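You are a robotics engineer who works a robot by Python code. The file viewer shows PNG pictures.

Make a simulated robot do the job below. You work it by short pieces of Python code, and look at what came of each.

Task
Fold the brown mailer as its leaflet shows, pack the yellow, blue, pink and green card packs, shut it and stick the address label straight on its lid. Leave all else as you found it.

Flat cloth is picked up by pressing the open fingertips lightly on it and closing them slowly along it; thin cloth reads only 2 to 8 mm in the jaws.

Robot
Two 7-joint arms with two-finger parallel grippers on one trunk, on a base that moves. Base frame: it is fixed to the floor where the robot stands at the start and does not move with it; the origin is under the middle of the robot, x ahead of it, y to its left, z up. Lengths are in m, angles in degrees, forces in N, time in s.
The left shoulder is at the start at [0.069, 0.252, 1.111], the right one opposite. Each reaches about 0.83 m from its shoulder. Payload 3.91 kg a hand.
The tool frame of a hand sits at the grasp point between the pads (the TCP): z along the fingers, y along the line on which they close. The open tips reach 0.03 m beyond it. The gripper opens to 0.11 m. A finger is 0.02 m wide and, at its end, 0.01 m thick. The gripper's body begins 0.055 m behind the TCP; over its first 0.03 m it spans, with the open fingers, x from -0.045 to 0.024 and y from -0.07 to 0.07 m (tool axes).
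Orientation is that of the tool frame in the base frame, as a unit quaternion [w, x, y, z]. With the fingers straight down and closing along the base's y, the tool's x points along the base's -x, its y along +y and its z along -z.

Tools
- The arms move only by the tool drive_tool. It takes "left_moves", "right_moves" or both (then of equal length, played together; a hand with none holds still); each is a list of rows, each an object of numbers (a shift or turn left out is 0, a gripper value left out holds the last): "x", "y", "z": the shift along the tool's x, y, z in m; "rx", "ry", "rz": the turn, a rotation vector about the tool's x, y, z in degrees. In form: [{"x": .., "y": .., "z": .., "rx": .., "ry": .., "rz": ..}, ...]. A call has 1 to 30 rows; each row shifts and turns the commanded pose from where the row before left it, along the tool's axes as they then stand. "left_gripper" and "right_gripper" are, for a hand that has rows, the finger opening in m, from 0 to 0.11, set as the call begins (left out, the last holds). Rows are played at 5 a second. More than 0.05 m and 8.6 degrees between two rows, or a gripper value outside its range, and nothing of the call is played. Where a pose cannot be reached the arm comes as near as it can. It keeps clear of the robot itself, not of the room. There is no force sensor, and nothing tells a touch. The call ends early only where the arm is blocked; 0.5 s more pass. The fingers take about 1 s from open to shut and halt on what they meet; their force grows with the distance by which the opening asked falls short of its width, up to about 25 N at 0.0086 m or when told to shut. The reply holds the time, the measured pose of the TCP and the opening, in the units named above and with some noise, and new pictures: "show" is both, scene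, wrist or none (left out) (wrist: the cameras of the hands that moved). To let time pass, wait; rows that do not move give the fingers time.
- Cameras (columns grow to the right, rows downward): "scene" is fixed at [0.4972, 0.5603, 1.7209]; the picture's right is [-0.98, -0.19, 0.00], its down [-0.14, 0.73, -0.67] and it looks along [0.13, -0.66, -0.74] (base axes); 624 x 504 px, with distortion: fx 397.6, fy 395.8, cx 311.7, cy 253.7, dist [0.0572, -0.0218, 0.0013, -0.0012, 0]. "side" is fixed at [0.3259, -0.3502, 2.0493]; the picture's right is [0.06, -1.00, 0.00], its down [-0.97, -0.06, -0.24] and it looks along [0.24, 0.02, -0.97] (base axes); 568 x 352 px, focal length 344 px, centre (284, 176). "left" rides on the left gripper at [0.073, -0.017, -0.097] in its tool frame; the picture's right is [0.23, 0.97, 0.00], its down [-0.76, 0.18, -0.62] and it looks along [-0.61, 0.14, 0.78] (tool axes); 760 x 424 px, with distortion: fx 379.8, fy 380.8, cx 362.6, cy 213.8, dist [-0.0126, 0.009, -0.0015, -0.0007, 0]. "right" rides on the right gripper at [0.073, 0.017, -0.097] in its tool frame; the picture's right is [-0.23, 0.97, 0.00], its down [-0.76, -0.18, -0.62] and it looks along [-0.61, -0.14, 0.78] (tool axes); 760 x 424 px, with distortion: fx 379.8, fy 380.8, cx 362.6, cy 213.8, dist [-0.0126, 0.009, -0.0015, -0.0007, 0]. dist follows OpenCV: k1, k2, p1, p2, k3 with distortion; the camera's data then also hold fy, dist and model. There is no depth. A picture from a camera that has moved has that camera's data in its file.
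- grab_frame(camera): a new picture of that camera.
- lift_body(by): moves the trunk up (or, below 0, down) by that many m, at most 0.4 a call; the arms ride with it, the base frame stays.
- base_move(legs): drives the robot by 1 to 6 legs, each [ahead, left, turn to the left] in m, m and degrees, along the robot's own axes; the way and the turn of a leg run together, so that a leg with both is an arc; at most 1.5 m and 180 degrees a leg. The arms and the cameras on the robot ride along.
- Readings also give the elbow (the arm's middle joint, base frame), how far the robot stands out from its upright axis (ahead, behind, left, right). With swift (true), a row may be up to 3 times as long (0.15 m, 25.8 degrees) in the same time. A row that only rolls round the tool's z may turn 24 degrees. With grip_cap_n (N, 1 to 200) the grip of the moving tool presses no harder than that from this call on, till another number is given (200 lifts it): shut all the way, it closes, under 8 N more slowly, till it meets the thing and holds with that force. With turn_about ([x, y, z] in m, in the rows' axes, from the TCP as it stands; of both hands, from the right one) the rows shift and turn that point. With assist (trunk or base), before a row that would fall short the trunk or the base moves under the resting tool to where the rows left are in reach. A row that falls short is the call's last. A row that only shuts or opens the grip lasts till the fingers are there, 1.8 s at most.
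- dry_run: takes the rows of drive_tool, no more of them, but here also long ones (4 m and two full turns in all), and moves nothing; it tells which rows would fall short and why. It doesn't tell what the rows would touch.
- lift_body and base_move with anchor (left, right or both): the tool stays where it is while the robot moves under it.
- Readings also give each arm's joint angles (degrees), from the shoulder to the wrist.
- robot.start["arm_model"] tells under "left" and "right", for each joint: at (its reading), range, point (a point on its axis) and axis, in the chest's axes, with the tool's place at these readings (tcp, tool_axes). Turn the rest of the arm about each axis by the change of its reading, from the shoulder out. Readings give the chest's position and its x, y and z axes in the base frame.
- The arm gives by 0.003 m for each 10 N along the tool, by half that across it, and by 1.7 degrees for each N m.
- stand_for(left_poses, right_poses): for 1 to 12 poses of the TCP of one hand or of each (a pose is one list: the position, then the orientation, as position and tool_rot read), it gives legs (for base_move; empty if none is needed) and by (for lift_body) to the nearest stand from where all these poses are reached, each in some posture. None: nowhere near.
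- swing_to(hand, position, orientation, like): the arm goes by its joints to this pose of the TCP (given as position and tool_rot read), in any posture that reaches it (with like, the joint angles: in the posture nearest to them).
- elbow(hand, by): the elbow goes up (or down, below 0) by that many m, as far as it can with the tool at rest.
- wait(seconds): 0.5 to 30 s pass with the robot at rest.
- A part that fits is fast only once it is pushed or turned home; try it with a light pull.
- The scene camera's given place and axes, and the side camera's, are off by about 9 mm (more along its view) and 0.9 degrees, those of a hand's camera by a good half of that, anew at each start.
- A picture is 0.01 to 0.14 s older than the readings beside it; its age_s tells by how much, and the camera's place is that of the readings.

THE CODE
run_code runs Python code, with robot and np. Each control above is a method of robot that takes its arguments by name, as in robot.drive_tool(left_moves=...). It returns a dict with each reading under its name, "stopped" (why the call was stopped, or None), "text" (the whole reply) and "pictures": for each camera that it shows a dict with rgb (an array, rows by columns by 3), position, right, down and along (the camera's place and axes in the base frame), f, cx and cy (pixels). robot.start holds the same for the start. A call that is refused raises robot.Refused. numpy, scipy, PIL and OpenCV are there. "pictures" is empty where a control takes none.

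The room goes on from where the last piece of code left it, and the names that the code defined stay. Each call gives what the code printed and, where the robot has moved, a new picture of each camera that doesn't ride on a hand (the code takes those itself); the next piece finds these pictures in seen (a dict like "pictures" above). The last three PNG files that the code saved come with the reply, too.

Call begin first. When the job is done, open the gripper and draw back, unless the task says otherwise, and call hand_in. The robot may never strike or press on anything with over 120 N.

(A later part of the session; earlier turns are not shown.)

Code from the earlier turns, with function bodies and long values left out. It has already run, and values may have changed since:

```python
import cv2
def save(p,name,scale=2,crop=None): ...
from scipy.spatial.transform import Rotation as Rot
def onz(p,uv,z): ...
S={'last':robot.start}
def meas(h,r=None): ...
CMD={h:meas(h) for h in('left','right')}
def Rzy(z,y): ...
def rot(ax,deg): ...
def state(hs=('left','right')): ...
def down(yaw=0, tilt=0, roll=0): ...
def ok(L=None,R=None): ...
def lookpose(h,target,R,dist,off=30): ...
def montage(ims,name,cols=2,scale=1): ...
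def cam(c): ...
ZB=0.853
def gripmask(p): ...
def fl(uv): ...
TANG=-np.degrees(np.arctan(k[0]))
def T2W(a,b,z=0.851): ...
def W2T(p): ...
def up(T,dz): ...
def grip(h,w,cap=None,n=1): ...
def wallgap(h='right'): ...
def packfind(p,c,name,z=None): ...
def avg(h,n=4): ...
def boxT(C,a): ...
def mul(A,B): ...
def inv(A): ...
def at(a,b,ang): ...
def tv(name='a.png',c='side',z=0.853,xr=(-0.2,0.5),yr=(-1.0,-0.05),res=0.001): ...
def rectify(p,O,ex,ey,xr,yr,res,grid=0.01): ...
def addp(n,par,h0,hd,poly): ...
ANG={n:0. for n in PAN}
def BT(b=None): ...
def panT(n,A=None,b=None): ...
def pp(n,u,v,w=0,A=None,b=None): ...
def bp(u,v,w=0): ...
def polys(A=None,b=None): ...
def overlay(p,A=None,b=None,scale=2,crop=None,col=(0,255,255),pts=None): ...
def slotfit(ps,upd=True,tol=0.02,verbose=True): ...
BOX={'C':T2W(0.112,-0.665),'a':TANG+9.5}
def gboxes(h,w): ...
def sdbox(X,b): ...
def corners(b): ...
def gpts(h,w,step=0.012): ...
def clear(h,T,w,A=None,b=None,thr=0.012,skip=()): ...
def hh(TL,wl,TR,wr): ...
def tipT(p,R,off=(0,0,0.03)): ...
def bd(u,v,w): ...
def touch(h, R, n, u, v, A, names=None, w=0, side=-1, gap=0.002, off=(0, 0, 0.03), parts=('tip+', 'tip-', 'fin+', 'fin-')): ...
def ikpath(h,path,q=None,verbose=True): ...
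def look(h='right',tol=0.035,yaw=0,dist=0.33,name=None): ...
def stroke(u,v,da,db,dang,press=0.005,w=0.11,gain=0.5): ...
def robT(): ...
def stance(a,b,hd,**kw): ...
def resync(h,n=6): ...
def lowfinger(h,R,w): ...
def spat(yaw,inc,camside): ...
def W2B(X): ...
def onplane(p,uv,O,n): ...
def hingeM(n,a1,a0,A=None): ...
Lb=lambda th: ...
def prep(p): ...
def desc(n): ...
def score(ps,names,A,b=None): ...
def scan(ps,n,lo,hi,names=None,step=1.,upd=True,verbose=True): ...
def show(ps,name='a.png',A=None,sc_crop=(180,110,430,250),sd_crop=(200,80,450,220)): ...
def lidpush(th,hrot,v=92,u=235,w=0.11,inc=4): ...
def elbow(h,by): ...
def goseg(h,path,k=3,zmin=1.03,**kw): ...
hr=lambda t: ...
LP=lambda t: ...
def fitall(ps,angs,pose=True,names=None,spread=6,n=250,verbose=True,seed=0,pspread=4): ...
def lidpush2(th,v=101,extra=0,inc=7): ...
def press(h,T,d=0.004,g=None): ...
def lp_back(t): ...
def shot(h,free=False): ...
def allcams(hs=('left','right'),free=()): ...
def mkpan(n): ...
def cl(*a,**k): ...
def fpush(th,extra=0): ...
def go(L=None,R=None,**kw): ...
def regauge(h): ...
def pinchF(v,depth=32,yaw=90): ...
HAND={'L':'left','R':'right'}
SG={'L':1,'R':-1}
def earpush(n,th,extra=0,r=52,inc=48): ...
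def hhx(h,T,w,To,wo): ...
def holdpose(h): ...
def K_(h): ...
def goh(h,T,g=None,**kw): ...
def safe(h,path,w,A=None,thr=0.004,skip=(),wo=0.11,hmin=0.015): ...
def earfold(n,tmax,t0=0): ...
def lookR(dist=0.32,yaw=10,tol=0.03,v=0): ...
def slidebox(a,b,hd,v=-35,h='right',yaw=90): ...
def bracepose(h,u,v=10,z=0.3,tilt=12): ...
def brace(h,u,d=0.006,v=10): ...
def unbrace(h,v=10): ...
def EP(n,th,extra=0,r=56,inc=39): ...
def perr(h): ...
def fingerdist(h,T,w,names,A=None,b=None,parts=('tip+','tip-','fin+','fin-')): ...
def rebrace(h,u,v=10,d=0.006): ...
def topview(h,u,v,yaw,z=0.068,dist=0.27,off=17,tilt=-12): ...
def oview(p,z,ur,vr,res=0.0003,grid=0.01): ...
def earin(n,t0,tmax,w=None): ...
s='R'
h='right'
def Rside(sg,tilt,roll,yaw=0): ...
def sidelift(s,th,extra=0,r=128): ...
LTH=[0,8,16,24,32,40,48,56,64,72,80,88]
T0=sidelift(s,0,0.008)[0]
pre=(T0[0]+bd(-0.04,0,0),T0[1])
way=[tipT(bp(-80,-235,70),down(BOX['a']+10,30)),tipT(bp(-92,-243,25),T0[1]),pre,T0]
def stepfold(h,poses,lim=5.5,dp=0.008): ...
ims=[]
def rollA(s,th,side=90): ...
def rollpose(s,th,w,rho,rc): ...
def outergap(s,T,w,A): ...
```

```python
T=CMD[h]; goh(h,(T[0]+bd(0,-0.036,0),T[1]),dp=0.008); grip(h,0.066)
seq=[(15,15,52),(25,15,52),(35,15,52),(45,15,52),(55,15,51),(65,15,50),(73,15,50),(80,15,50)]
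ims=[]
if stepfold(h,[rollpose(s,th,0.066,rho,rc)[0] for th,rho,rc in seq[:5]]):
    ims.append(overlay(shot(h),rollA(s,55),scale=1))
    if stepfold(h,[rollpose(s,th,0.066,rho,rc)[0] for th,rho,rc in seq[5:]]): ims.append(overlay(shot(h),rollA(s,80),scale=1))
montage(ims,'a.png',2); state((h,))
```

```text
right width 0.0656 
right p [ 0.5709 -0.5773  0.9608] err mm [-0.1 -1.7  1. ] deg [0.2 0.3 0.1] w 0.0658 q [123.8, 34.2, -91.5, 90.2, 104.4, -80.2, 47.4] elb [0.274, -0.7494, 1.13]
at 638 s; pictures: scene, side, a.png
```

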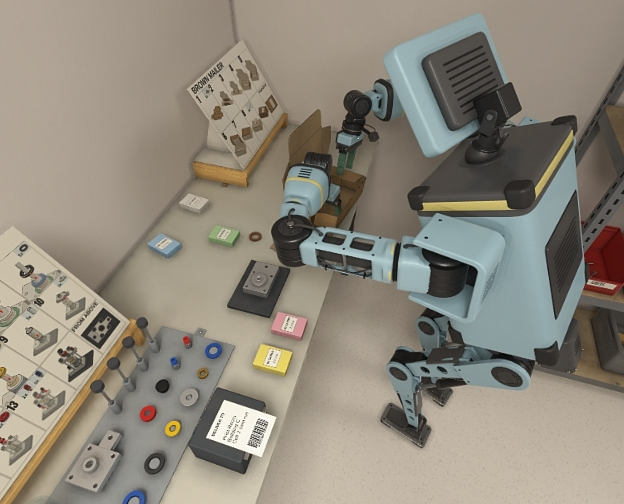

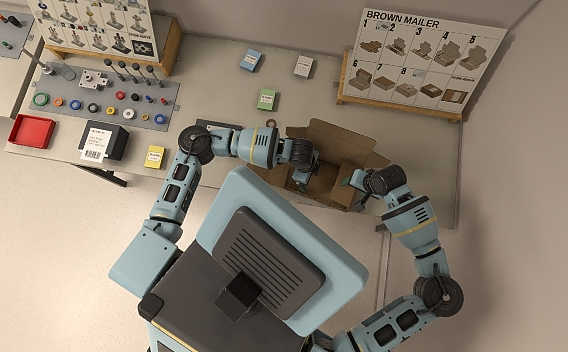

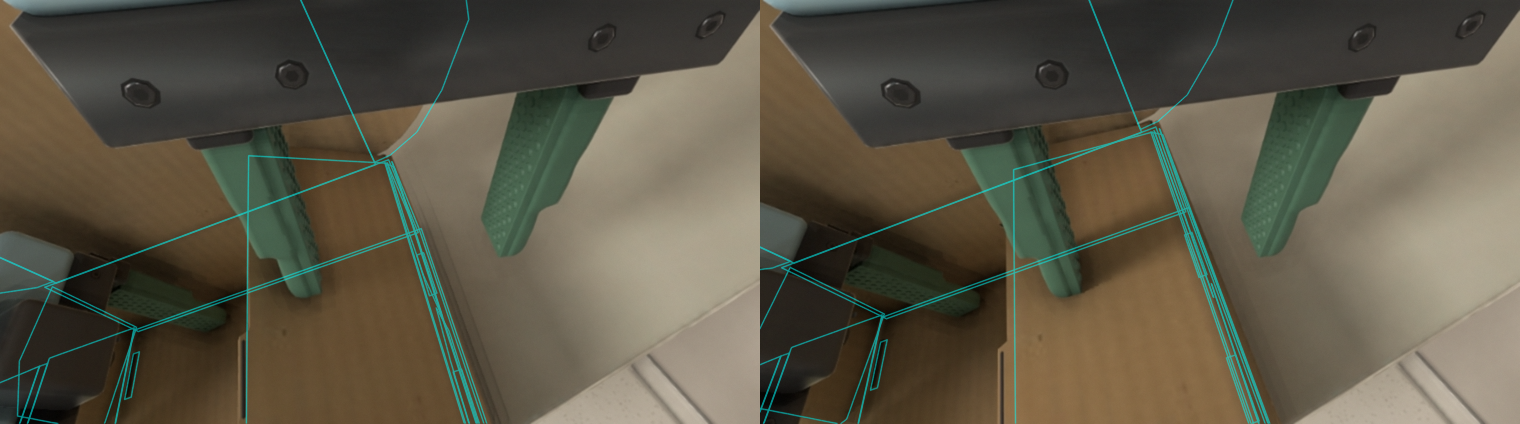

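```python
def straddle(s,w,z,out=1.0,u=0):
    return tipT(bp(u,SG[s]*(117.5+out-w*500),z),Rside(SG[s],0,0))
ims=[]
good=stepfold(h,[rollpose(s,th,0.066,rho,rc)[0] for th,rho,rc in[(90,14,51),(100,12,53),(110,10,57)]],dp=0.006)
if good:
    ims.append(overlay(shot(h),rollA(s,110),scale=1))
    grip(h,0.060); good=stepfold(h,[rollpose(s,120,0.06,6,58)[0]],dp=0.005)
if good:
    print(W2B(CMD[h][0]),W2B(straddle(s,0.052,42)[0]))
    for w,z in[(0.052,38),(0.044,29),(0.036,24)]:
        w0=S['last'][h+'_width']; T=CMD[h]; Tn=straddle(s,w,z)
        good=stepfold(h,[(np.r_[Tn[0][:2],T[0][2]],Tn[1])],dp=0.004); grip(h,w); good=good and stepfold(h,[Tn],dp=0.004)
        if not good: break
    ims.append(overlay(shot(h),rollA(s,152),scale=1))
montage(ims,'a.png',2); state((h,))
```

```text
right width 0.06 
[ -0.     -94.6117  75.1633] [ -0.  -92.5  72. ]
right width 0.0525 
right width 0.0452 
right width 0.036 
right p [ 0.5717 -0.5715  0.9074] err mm [-1.1 -1.   0.4] deg [ 0.1 -0.   0.2] w 0.0359 q [123.0, 27.2, -98.0, 89.7, 93.8, -83.8, 54.1] elb [0.3048, -0.719, 1.1282]
at 650 s; pictures: scene, side, a.png
```

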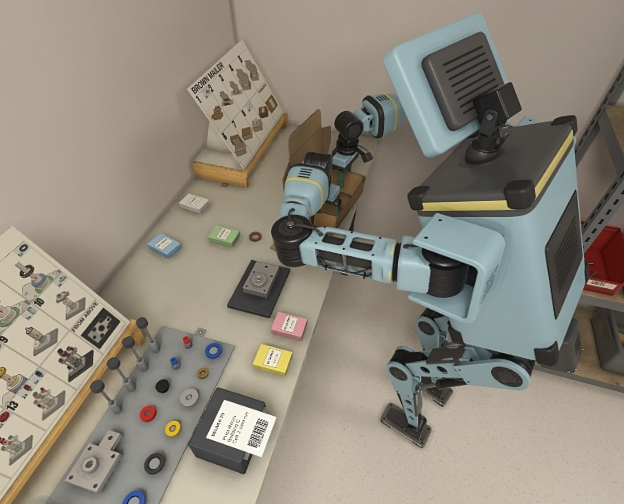

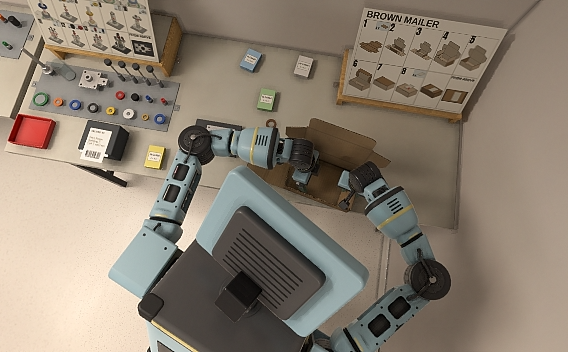

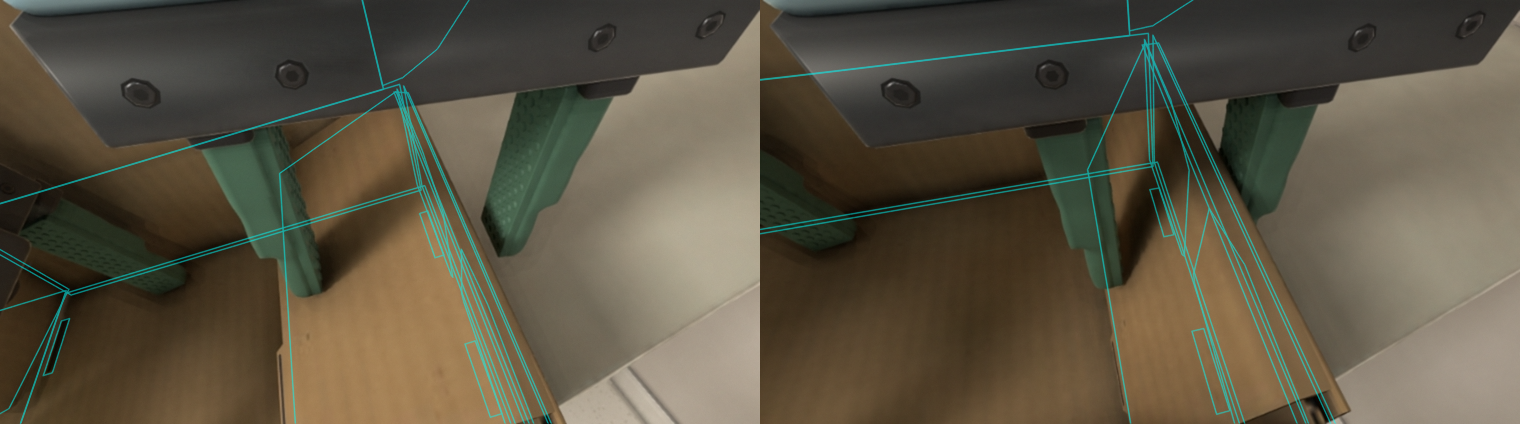

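```python
ims=[]
for w,z,o in[(0.028,20,0.5),(0.021,19,0.0),(0.015,19,0.0)]:
    T=CMD[h]; Tn=straddle(s,w,z,o)
    good=stepfold(h,[(np.r_[Tn[0][:2],T[0][2]],Tn[1])],dp=0.004); ww=grip(h,w,n=2); good=good and stepfold(h,[Tn],dp=0.004); state((h,))
    ims.append(shot(h)['rgb'][::-1,::-1][:,150:700])
    if not good or ww>w+0.003: break
montage(ims,'a.png',3)
```

```text
right width 0.0289 
right p [ 0.5709 -0.5746  0.9037] err mm [-0.8 -0.8  0.7] deg [ 0.2 -0.  -0.1] w 0.0287 q [122.6, 27.7, -98.1, 89.8, 93.4, -83.5, 54.2] elb [0.3034, -0.7234, 1.1238]
right width 0.0248 
right p [ 0.5703 -0.576   0.9028] err mm [-0.4  0.6  0.8] deg [ 0.5 -0.1  0.3] w 0.0247 q [122.4, 27.8, -97.9, 89.6, 93.6, -83.4, 53.2] elb [0.3023, -0.7226, 1.1271]
at 655 s; pictures: scene, side, a.png
```

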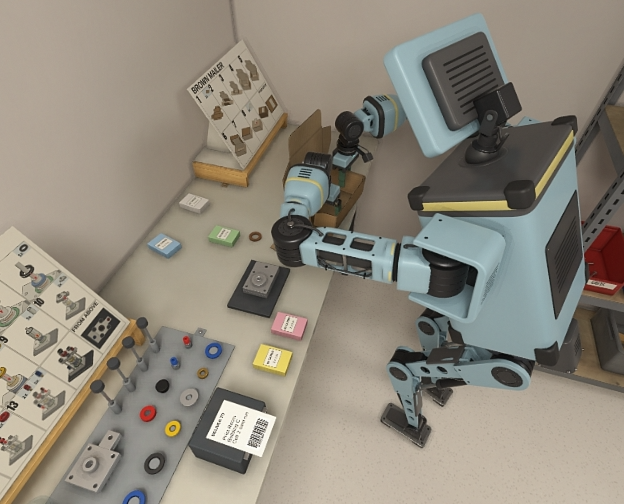

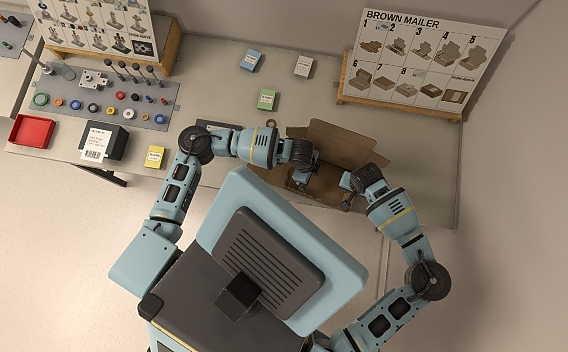

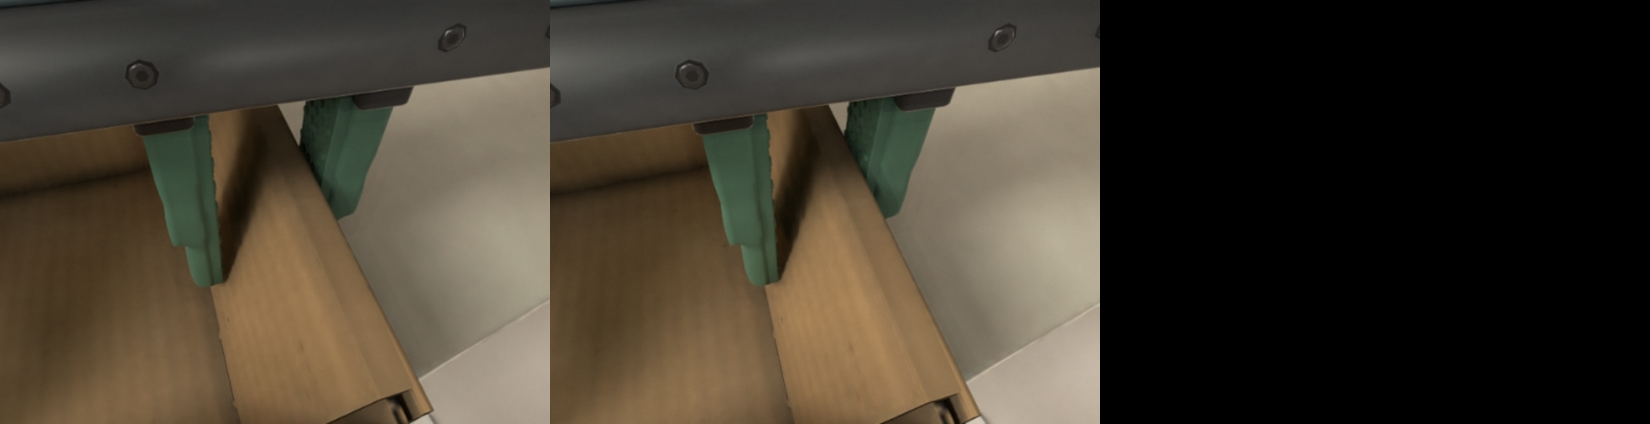

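```python
p=shot(h); A=dict(ANG,sideR=89,spR=105,inR=60)
montage([cv2.resize(p['rgb'][::-1,::-1][200:424,330:620],None,fx=2.6,fy=2.6,interpolation=cv2.INTER_CUBIC),overlay(p,A,scale=2.6,crop=(140,0,430,224))],'a.png',2)
for uv in[(365,287),(388,423)]: print('foot',W2B(onz(p,fl(uv),ZB+0.001)))
for uv in[(582,411),(560,391),(533,397)]: print('top',W2B(onplane(p,fl(uv),bp(-72,0),bd(1,0,0))),W2B(onplane(p,fl(uv),bp(-76,0),bd(1,0,0))))
```

```text
foot [ -1.1478 -88.7439   1.    ]
foot [-52.9308 -87.4735   1.    ]
top [ -72.     -110.0141   95.6898] [-76.     -86.675  146.3138]
top [-72.     -99.6451 116.1753] [-76.     -86.4195 146.8186]
top [-72.     -97.2379 116.771 ] [-76.     -86.3602 146.8333]
at 656 s; pictures: scene, side, a.png
```

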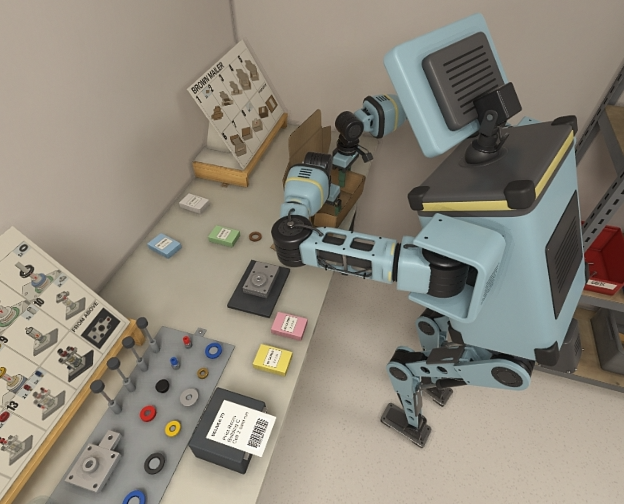

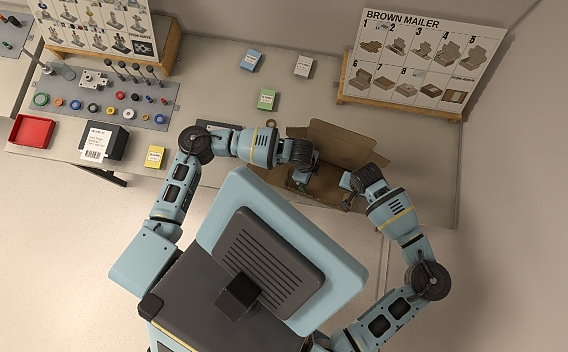

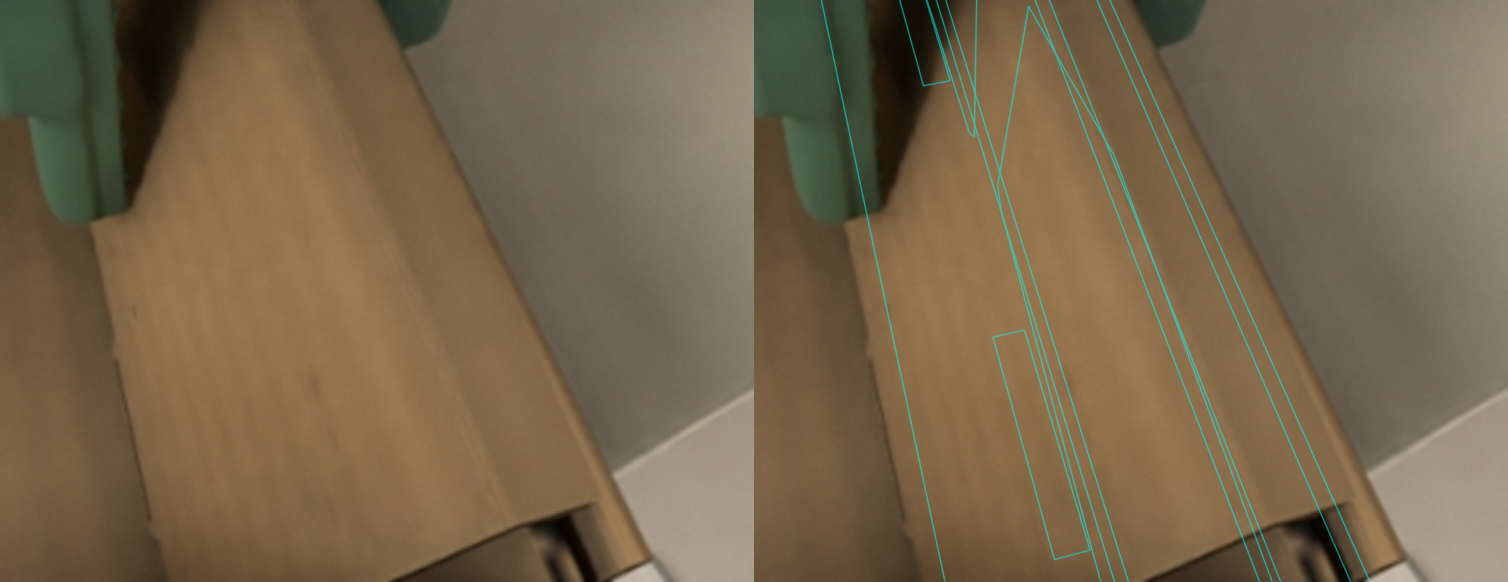

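```python
ims=[]
ww=grip(h,0.016,n=4); state((h,)); ims.append(shot(h)['rgb'][::-1,::-1][:,200:700])
if ww>0.019:
    goh(h,up(CMD[h],0.0025),dp=0.001,quiet=False); ims.append(shot(h)['rgb'][::-1,::-1][:,200:700])
montage(ims,'a.png',2)
```

```text
right width 0.0222 
right p [ 0.57   -0.5768  0.9033] err mm [-0.7 -0.2  1.3] deg [ 0.9 -0.3  0.4] w 0.0222 q [122.4, 28.1, -97.7, 89.8, 93.6, -83.3, 53.1] elb [0.3, -0.7262, 1.1251]
right p [ 0.57   -0.5769  0.9033] err mm [-0.7 -0.3 -1.2] deg [ 0.7 -0.2  0.6] w 0.022 q [122.4, 28.1, -97.7, 89.8, 93.5, -83.3, 53.1] elb [0.3013, -0.7259, 1.1261]
at 660 s; pictures: scene, side, a.png
```

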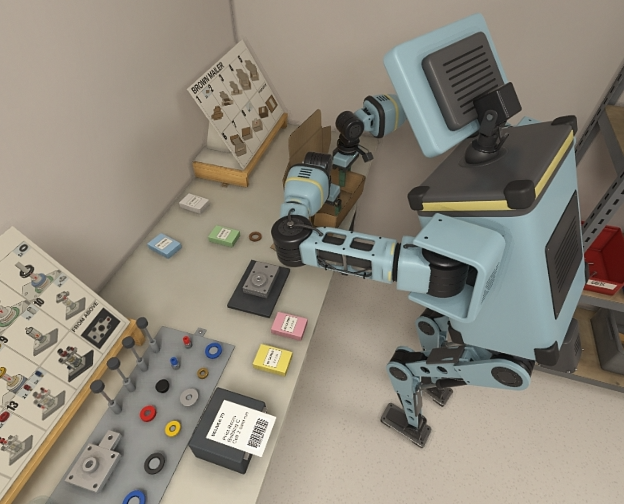

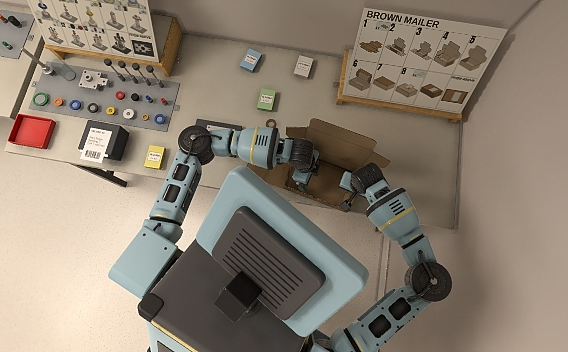

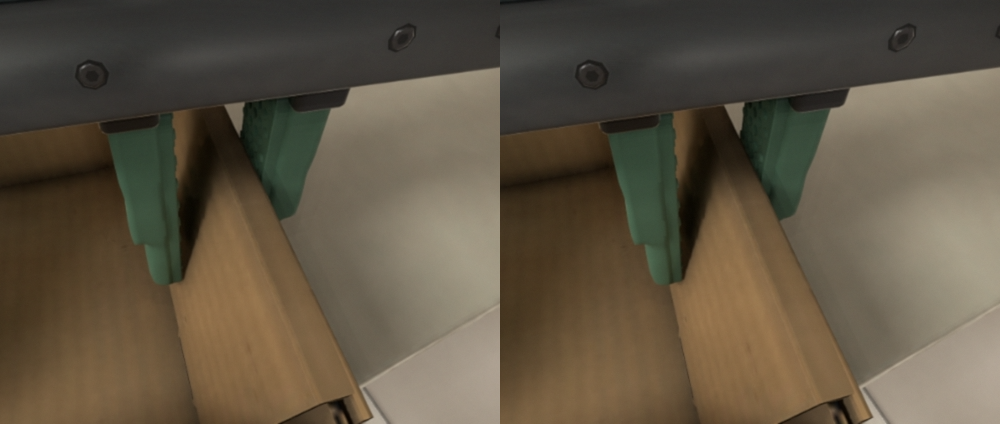

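```python
goh('left',up(CMD['left'],0.003),dp=0.002,quiet=False)
def strad2(s,w,z,rho,out=0.0,u=0):
    sg=SG[s]; R=rot(bd(1,0,0),-sg*rho)@Rside(sg,0,0)
    return tipT(bp(u,sg*(117.5+out),z),R,(0,sg*w/2,0.03))
print(W2B(CMD[h][0]),W2B(strad2(s,0.022,20,0)[0]))
ww=grip(h,0.0,cap=200,n=3); ims=[]
for rho in (0,2.5,5,7.5,10):
    goh(h,strad2(s,ww+0.002,20,rho,0.5),dp=0.002,da=1); S['last']=robot.wait(seconds=0.5); ww=S['last'][h+'_width']; print(rho,ww,np.round((meas(h)[0]-CMD[h][0])*1000,1),np.round(np.degrees(Rot.from_matrix(meas(h)[1]@CMD[h][1].T).as_rotvec()),1))
    if rho in(0,5,10) or ww<0.014: ims.append(shot(h)['rgb'][::-1,::-1][:,200:700])
    if ww<0.014: break
montage(ims,'a.png',3)
```

```text
left p [ 0.6234 -0.4293  0.884 ] err mm [-0.2 -1.6  2.2] deg [-0.2 -0.   0.1] w 0.0997 q [110.6, 21.5, -85.7, 91.3, 85.0, -79.5, -13.1] elb [0.6438, -0.0808, 1.0656]
[  -0.  -107.    51.5] [  -0.  -106.5   50. ]
right width 0.0188 
0 0.0176 [-0.1 -0.   2.1] [ 0.6 -0.3  0.4]
2.5 0.0116 [-0.9 -3.4  0.3] [-0.   0.2  0.3]
at 666 s; pictures: scene, side, a.png
```

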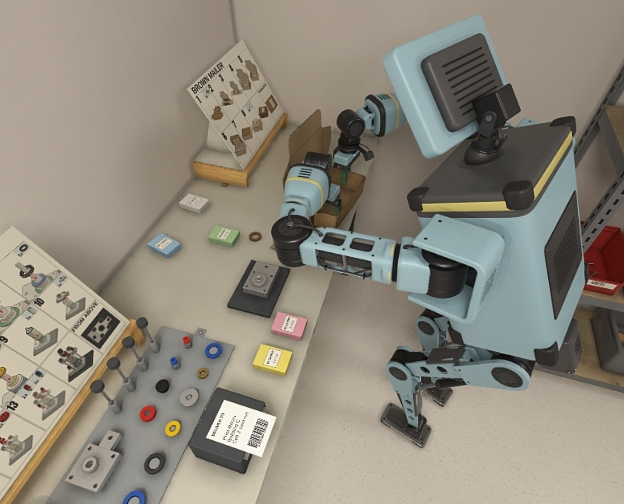

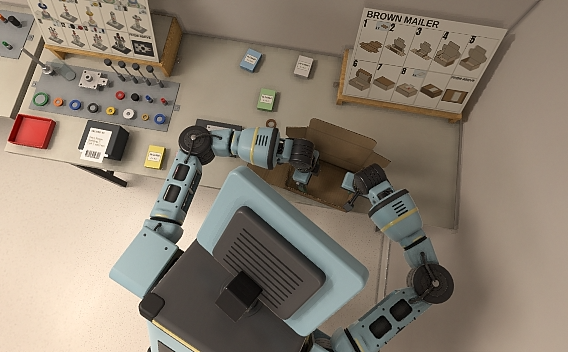

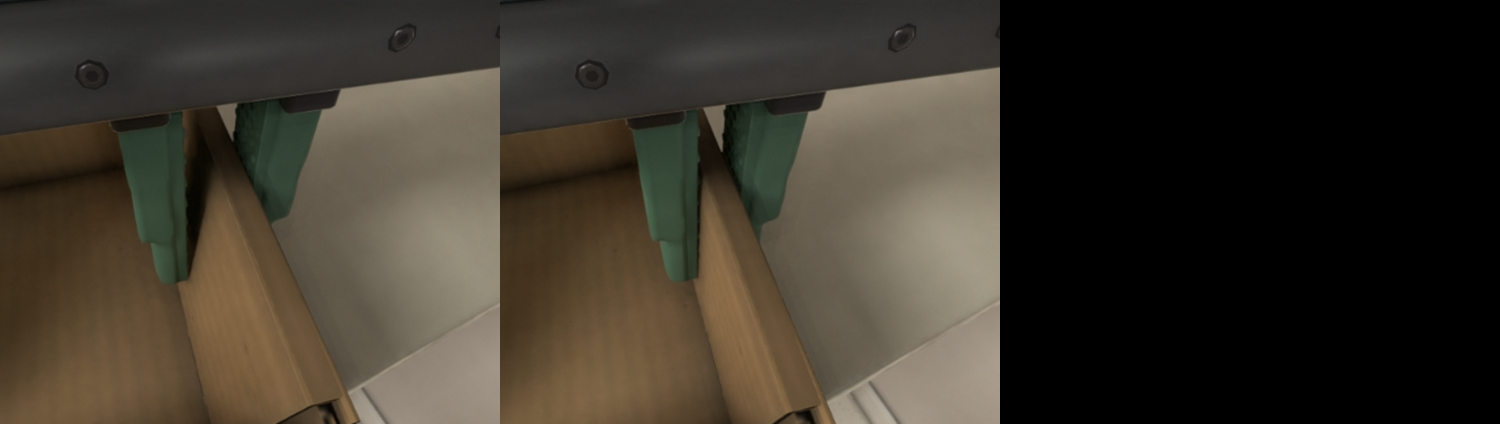

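```python
goh('left',up(CMD['left'],0.008),dp=0.003)
goh(h,strad2(s,0.010,20,0,-2.0),dp=0.002,da=1); S['last']=robot.wait(seconds=1); state((h,))
goh(h,strad2(s,0.010,17.5,0,-2.0),dp=0.001); S['last']=robot.wait(seconds=0.5); state((h,)); ims=[shot(h)['rgb'][::-1,::-1][:,200:700]]
for w in(0.014,0.022,0.034):
    grip(h,w,n=2); ims.append(shot(h)['rgb'][::-1,::-1][:,200:700])
montage([ims[0],ims[2],ims[3]],'a.png',3)
```

```text
right p [ 0.5711 -0.5814  0.905 ] err mm [ 1.6 -1.5  2. ] deg [0.  0.1 0.1] w 0.0089 q [124.0, 28.3, -99.0, 89.9, 94.3, -83.4, 53.4] elb [0.2984, -0.7259, 1.13]
right p [ 0.571  -0.5819  0.905 ] err mm [ 1.5 -2.   4.5] deg [0.1 0.1 0.1] w 0.0089 q [123.9, 28.4, -98.9, 89.8, 94.3, -83.3, 53.2] elb [0.2968, -0.7266, 1.1284]
right width 0.0139 
right width 0.0216 
right width 0.034
at 677 s; pictures: scene, side, a.png
```

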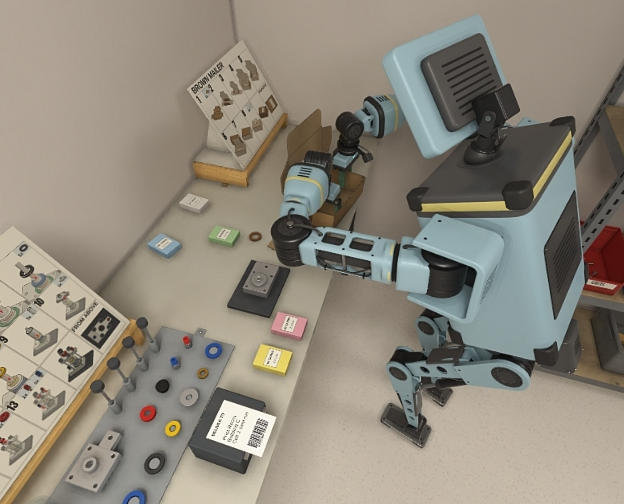

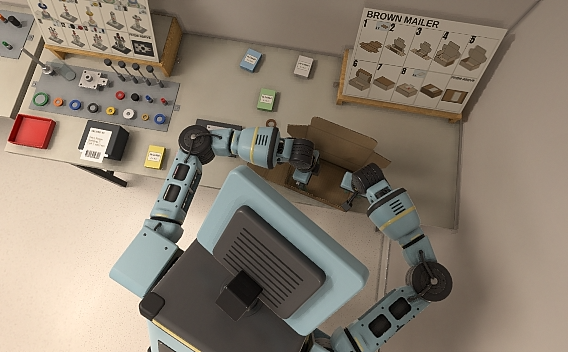

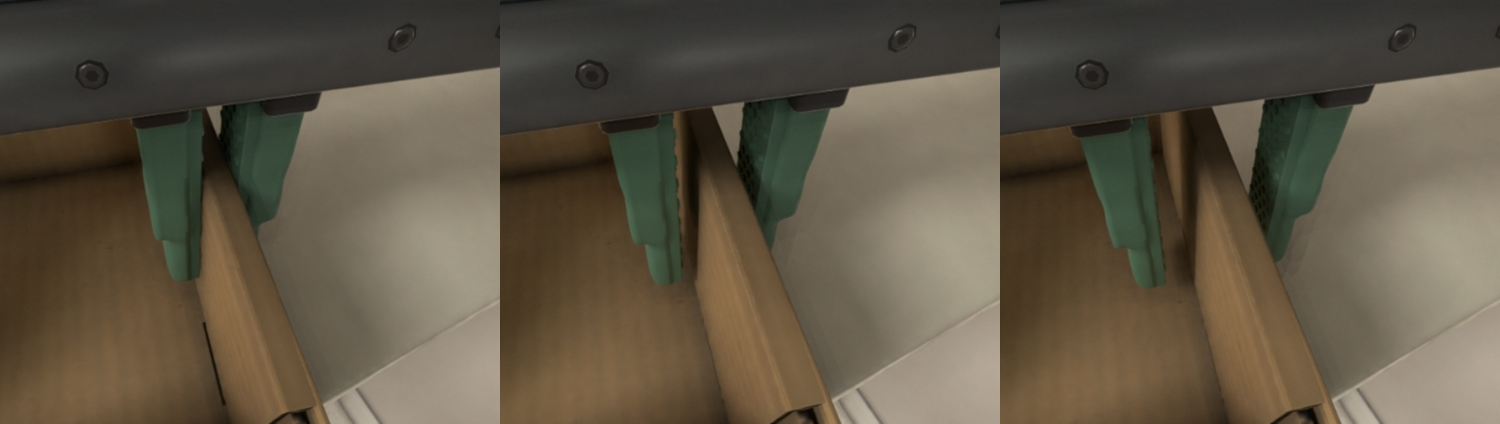

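```python
ANG.update(sideR=90,spR=90,inR=90)
goh('left',bracepose('left',-3,-55,22),0.085,dp=0.006); goh('left',bracepose('left',-8,-55,105),dp=0.015)
T=lookpose('left',bp(-10,-10),down(BOX['a']-65,5),0.30,off=27)
if safe('left',[T],0.11): goh('left',T,0.11)
pl=shot('left',True); pr=shot('right',True); ps=[pl,pr,cam('scene'),cam('side')]
fitall(ps,['back','lid'],n=100,spread=1.5,pspread=2.5); show(ps,sd_crop=(200,100,450,240),sc_crop=(200,130,450,270))
```

```text
fit 1028 {'back': 85.3, 'lid': 0.1} table [ 0.092  -0.4684] -13.1
at 681 s; pictures: scene, side, a.png
```

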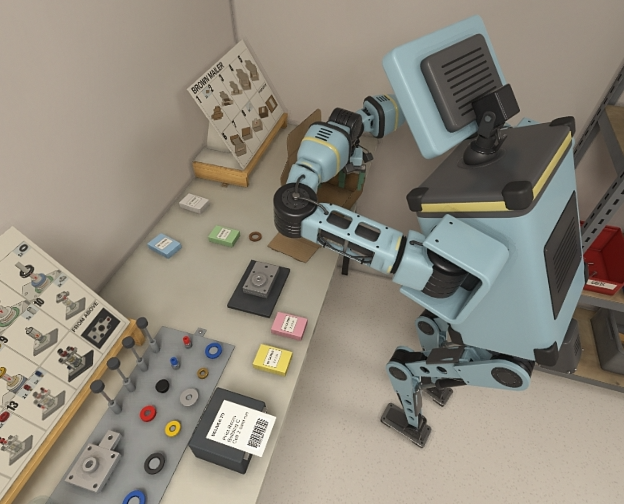

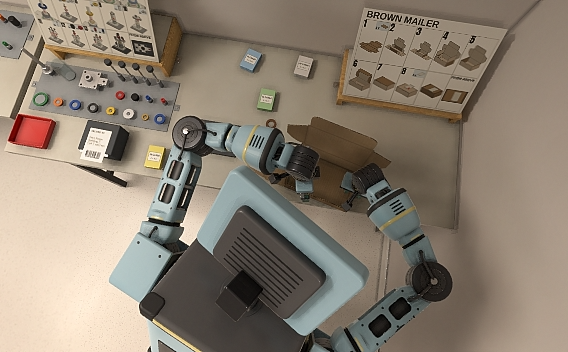

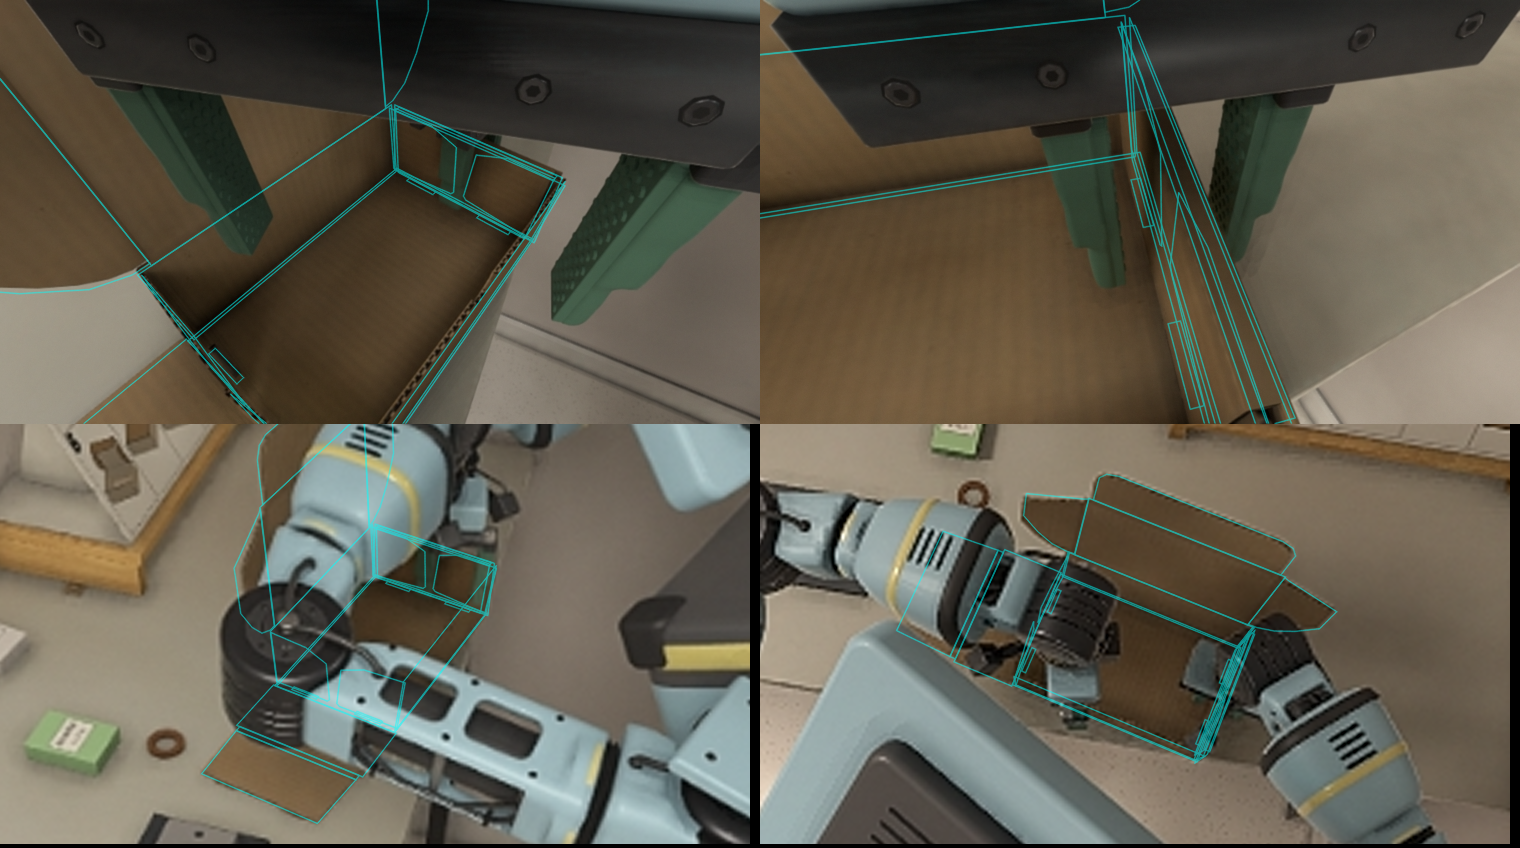

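```python
ANG.update(front=88.5)
goh('left',(T2W(0.04,-0.17,1.07),down(TANG-50,20)))
goh('right',tipT(bp(0,-112.3,20),Rside(-1,0,0)),dp=0.003); w=grip('right',0.0,cap=200,n=2)
rel=mul(inv(BT()),CMD['right']); tgt={'C':T2W(0.088,-0.50),'a':TANG-3}
path=[mul(BT({'C':BOX['C']+(tgt['C']-BOX['C'])*f,'a':BOX['a']+(tgt['a']-BOX['a'])*f}),rel) for f in(0.5,1)]
if 0.007<w<0.012 and ok(R=path):
    goh('right',path,dp=0.008,da=2); BOX.update(tgt)
Tpin=CMD['right']
def tipM(deg):
    O=bp(0,-117.5,-3); R=rot(bd(1,0,0),deg); return (O-R@O,R)
def bx(deg):
    T=mul(tipM(deg),BT()); return {'C':T[0],'z':T[0][2],'a':BOX['a'],'tilt':rot([1,0,0],deg)}
def spatpose(s,th,r=130,u=-22,extra=0,w=0.11):
    sg=SG[s]; bend=min(th*0.3,9); A=dict(ANG,**{'side'+s:th,'sp'+s:bend,'in'+s:bend*0.8})
    R=rot(bd(1,0,0),-sg*np.interp(th,[0,30,90],[65,68,62]))@Rside(sg,0,0); f='+' if s=='L' else '-'; off=np.array([0,sg*w/2,0.03])
    T=touch(HAND[s],R,'in'+s,u,sg*(116+r),A,['in'+s],w=w,gap=0.003,off=off,parts=('tip'+f,'fin'+f)); return (T[0]-panT('in'+s,A)[1][:,2]*extra,T[1]),A
Rs=rot(bd(1,0,0),-65)@Rside(1,0,0); offs=(0,0.055,0.03)
Tpre=tipT(bp(-22,285,36),Rs,offs); Tin=tipT(bp(-22,240,22),Rs,offs)
print(W2B(pp('inL',0,268,0,None,bx(8))),cl('left',Tpre,0.11,None,bx(8),thr=0.02),cl('left',Tin,0.11,None,bx(8),thr=0.02))
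for th in(14,30,50,70,88):
    T,A=spatpose('L',th); print(th,np.round(W2B(T[0])),cl('left',T,0.11,A),hh(T,0.11,bracepose('right',0,-55),0.1)[0])
ikpath('left',[up(Tpre,0.07),Tpre,Tin]+[spatpose('L',t)[0] for t in(30,60,88)]);
```

```text
right width 0.0093 
[  0.     263.8308  53.622 ] [] [('fin+', 'inL', 18.6), ('tip+', 'table', 15.4)]
14 [-22. 246.  97.] [('tip+', 'inL', 3.1), ('fin+', 'inL', 5.8)] 0.217
30 [-22. 228. 137.] [('tip+', 'inL', 3.1)] 0.206
50 [-22. 193. 168.] [('tip+', 'inL', 3.1)] 0.174
70 [-22. 150. 186.] [('tip+', 'inL', 3.1)] 0.134
88 [-22. 108. 190.] [('tip+', 'inL', 3.1)] 0.092
True [102.  81. -73. 126. 132. -38.  40.] elbow [-0.07  0.23  1.09]
True [ 94.  80. -77. 124. 133. -32.  28.] elbow [-0.07  0.22  1.08]
True [ 96.  73. -81. 124. 123. -27.  38.] elbow [-0.03  0.2   1.06]
True [101.  71. -79. 126. 122. -27.  46.] elbow [-0.03  0.19  1.07]
True [114.  62. -83. 124. 108. -30.  70.] elbow [0.02 0.15 1.1 ]
True [120.  49. -87. 119.  97. -31.  85.] elbow [0.05 0.08 1.12]
at 686 s; pictures: scene, side
```

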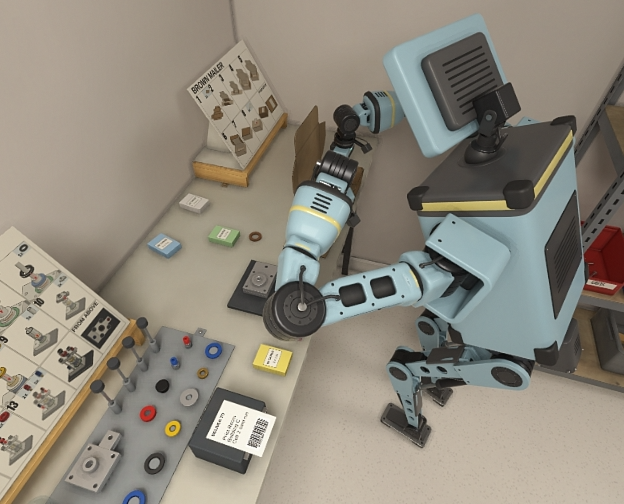

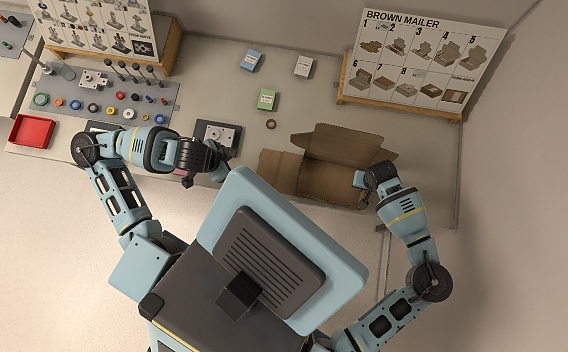

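```python
if safe('left',[up(Tpre,0.07),Tpre],0.11):
    goh('left',up(Tpre,0.07),0.11); goh('left',Tpre,dp=0.015)
    goh('right',[mul(tipM(d),Tpin) for d in(2,4,6,8)],dp=0.008,da=2,quiet=False)
    montage([overlay(shot('left',True),None,bx(8),scale=1),overlay(cam('scene'),None,bx(8),scale=3,crop=(200,130,450,270))],'a.png',2)
```

```text
right p [ 0.5813 -0.6276  0.9025] err mm [-1.2 -2.7 -0.7] deg [-0.4  0.1 -0.1] w 0.0092 q [119.0, 31.8, -95.3, 81.1, 97.8, -81.3, 31.0] elb [0.2849, -0.7394, 1.1171]
at 693 s; pictures: scene, side, a.png
```

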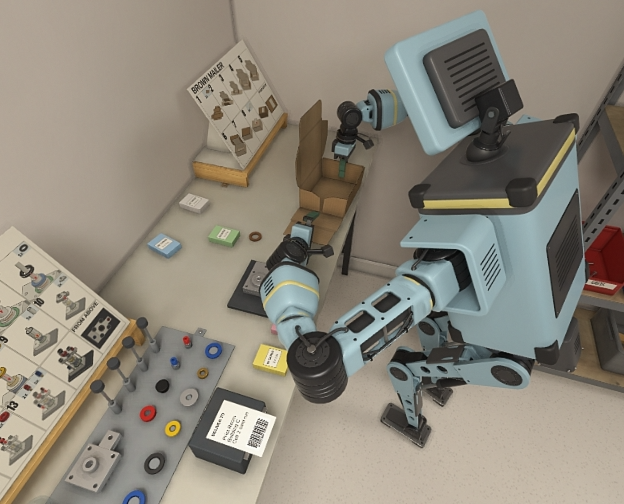

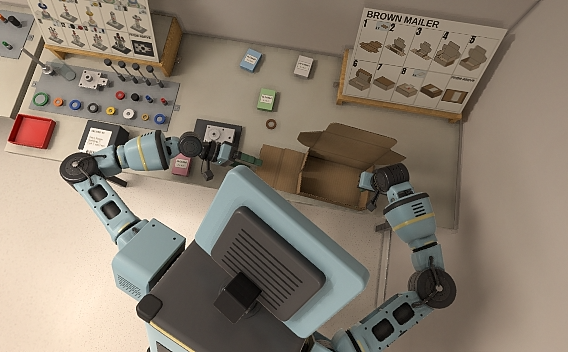

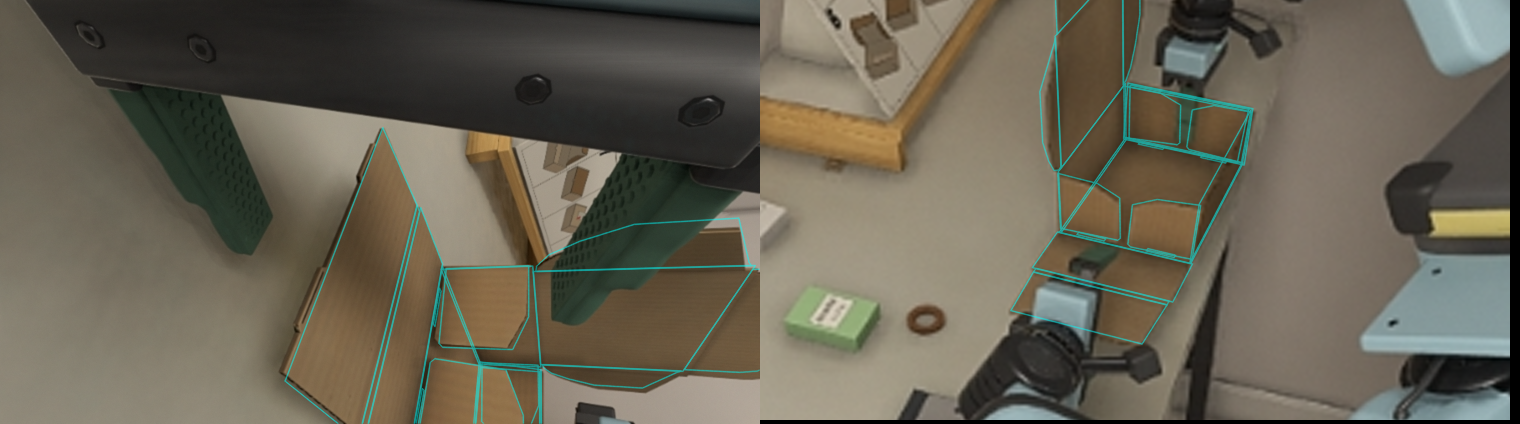

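```python
goh('left',Tin,dp=0.012)
goh('right',[mul(tipM(d),Tpin) for d in(5,2,0)],dp=0.008,da=2)
grip('right',0.03); goh('right',up(CMD['right'],0.085),dp=0.015)
ANG.update(sideL=9,spL=2,inL=2)
w=[tipT(bp(-10,-85,115),down(BOX['a']+45,6)),bracepose('right',-8,-55,100),bracepose('right',-3,-55,22)]
if safe('right',w,0.085,thr=0.003):
    goh('right',w[:2],0.085); goh('right',w[2],dp=0.015); goh('right',bracepose('right',0,-55,4),0.10,dp=0.005); goh('right',bracepose('right',0,-55,0.3-6),dp=0.003,quiet=False)
    ims=[overlay(shot('left',True),scale=1)]
    if stepfold('left',[spatpose('L',t)[0] for t in(14,22,30,38,46,54,62,70,78,85,90)],dp=0.012):
        ims.append(overlay(shot('left',True),spatpose('L',90)[1],scale=1))
    montage(ims,'a.png',2)
```

```text
right width 0.0301 
right p [ 0.5945 -0.559   0.8852] err mm [ 0.3 -1.9  6.4] deg [-0.1  0.   0.2] w 0.1 q [113.2, 26.9, -89.9, 82.9, 95.0, -79.7, -52.4] elb [0.3043, -0.72, 1.0897]
at 715 s; pictures: scene, side, a.png
```

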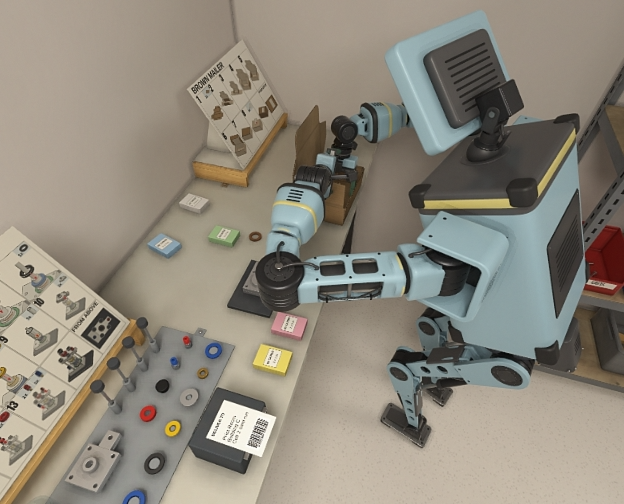

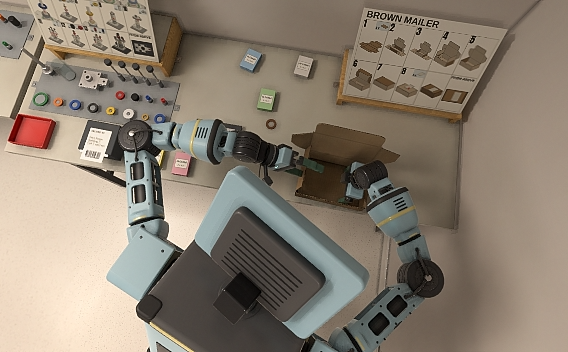

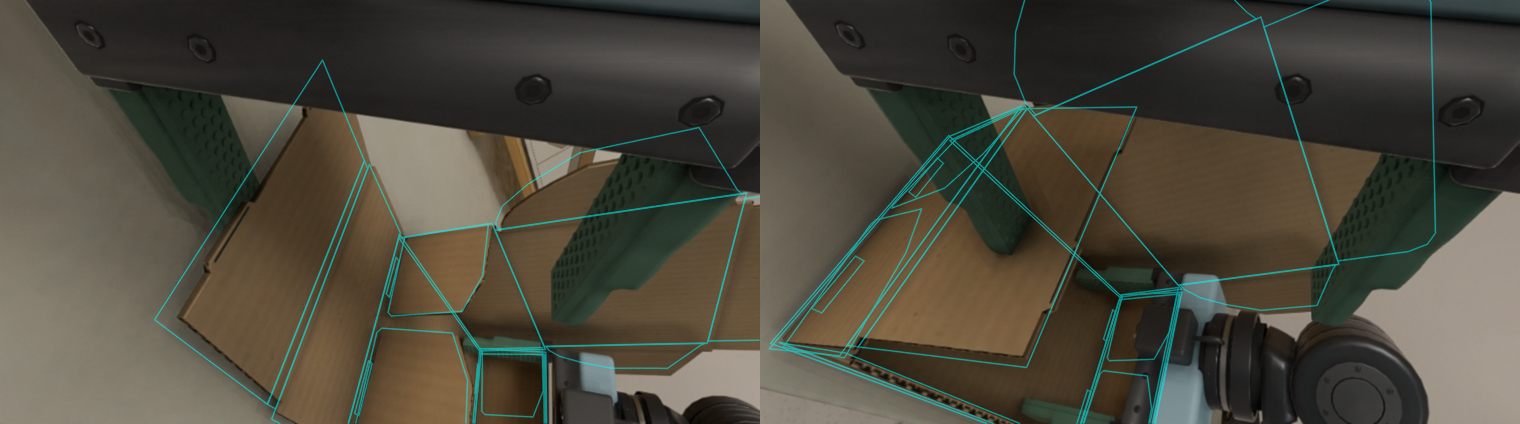

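```python
s='L'; h='left'
stepfold(h,[spatpose('L',t)[0] for t in(80,70,60,52,44)],dp=0.012)
T=CMD[h]; goh(h,(T[0]-T[1][:,2]*0.05,T[1]),dp=0.015)
ANG.update(sideL=56,spL=4,inL=3,dustL=15); ps=[shot(h,True),cam('scene'),cam('side')]
scan(ps,'sideL',44,68,['sideL','spL','inL']); fitall(ps,['sideL','spL','dustL','lid'],pose=False,n=60,spread=3); save(overlay(ps[0],scale=1),'a.png',1)
def up2(s,th,w=0.066,extra=0):
    sg=SG[s]; bend=np.interp(th,[55,75],[4,9]); A=dict(ANG,**{'side'+s:th,'sp'+s:bend,'in'+s:bend*0.8})
    R=rot(bd(1,0,0),-sg*np.interp(th,[55,90],[36,15]))@Rside(sg,0,0); f='+' if s=='R' else '-'; off=np.array([0,-sg*(w/2+0.0047),0.03])
    T=touch(HAND[s],R,'in'+s,0,sg*(197+52),A,['in'+s],w=w,gap=0.003,off=off,parts=('tip'+f,'fin'+f)); return (T[0]-panT('in'+s,A)[1][:,2]*extra,T[1]),A
for th in(56,70,88):
    T,A=up2(s,th); print(th,np.round(W2B(T[0])),cl(h,T,0.066,A))
```

```text
sideL [(55.0, 279.7), (68.0, 179.8)] median 171.3
fit 1274 {'sideL': 53.6, 'spL': 6.4, 'dustL': 11.5, 'lid': 1.4} table [ 0.088 -0.5  ] -3.0
56 [ -0. 238. 112.] [('tip-', 'inL', 3.0), ('fin-', 'inL', 9.4)]
70 [  0. 201. 136.] [('tip-', 'inL', 3.0)]
88 [ -0. 155. 149.] [('tip-', 'inL', 3.0)]
at 720 s; pictures: scene, side, a.png
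```

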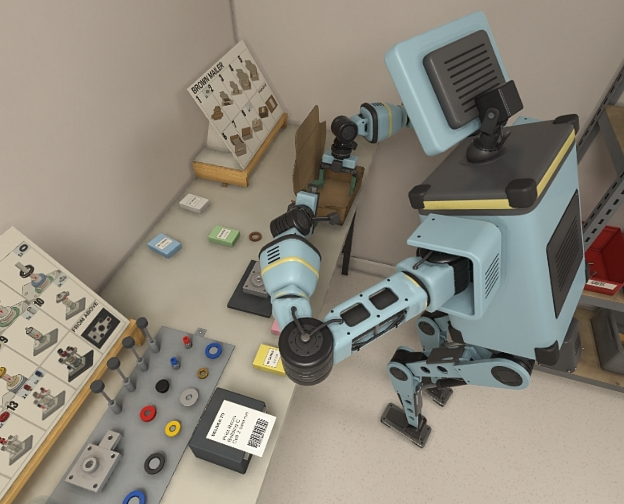

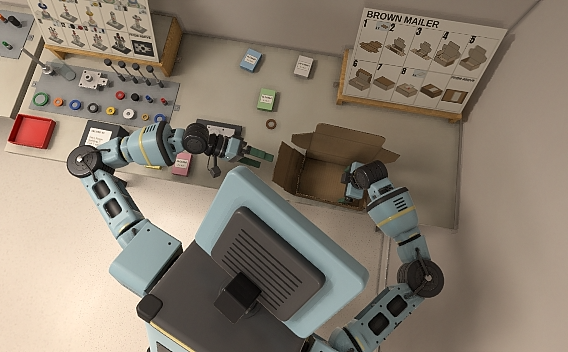

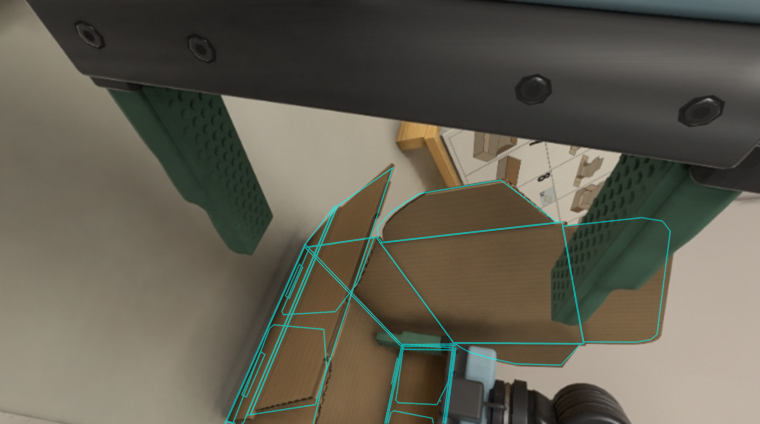

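```python
T0=up2(s,54,extra=0.014)[0]; T=CMD[h]
w=[(T[0]+bd(0,0.045,0.0),T[1]),(T0[0]+bd(0,0.03,0),T0[1]),T0]
ims=[]
if safe(h,w[:1],0.11) :
    goh(h,w[0]); grip(h,0.066)
    if safe(h,w[1:],0.066):
        goh(h,w[1:],dp=0.015)
        if stepfold(h,[up2(s,t)[0] for t in(56,64,72,80,88)],dp=0.01):
            ims.append(overlay(shot(h),up2(s,88)[1],scale=1))
            if stepfold(h,[rollpose(s,th,0.066,rho,rc)[0] for th,rho,rc in seq[1:]]): ims.append(overlay(shot(h),rollA(s,80),scale=1))
montage(ims,'a.png',2); state()
```

```text
left width 0.0659 
left p [ 0.621  -0.4052  0.9605] err mm [ 0.1 -2.7  0.7] deg [-0.5 -0.1  0.3] w 0.0658 q [117.5, 27.8, -85.1, 99.9, 90.0, -79.2, 89.8] elb [0.65, -0.0471, 1.1191]
right p [ 0.5947 -0.559   0.8852] err mm [ 0.5 -1.9  6.4] deg [-0.1  0.   0.2] w 0.1 q [113.5, 26.7, -91.3, 82.6, 95.7, -78.7, -52.7] elb [0.3043, -0.7191, 1.0933]
at 738 s; pictures: scene, side, a.png
```

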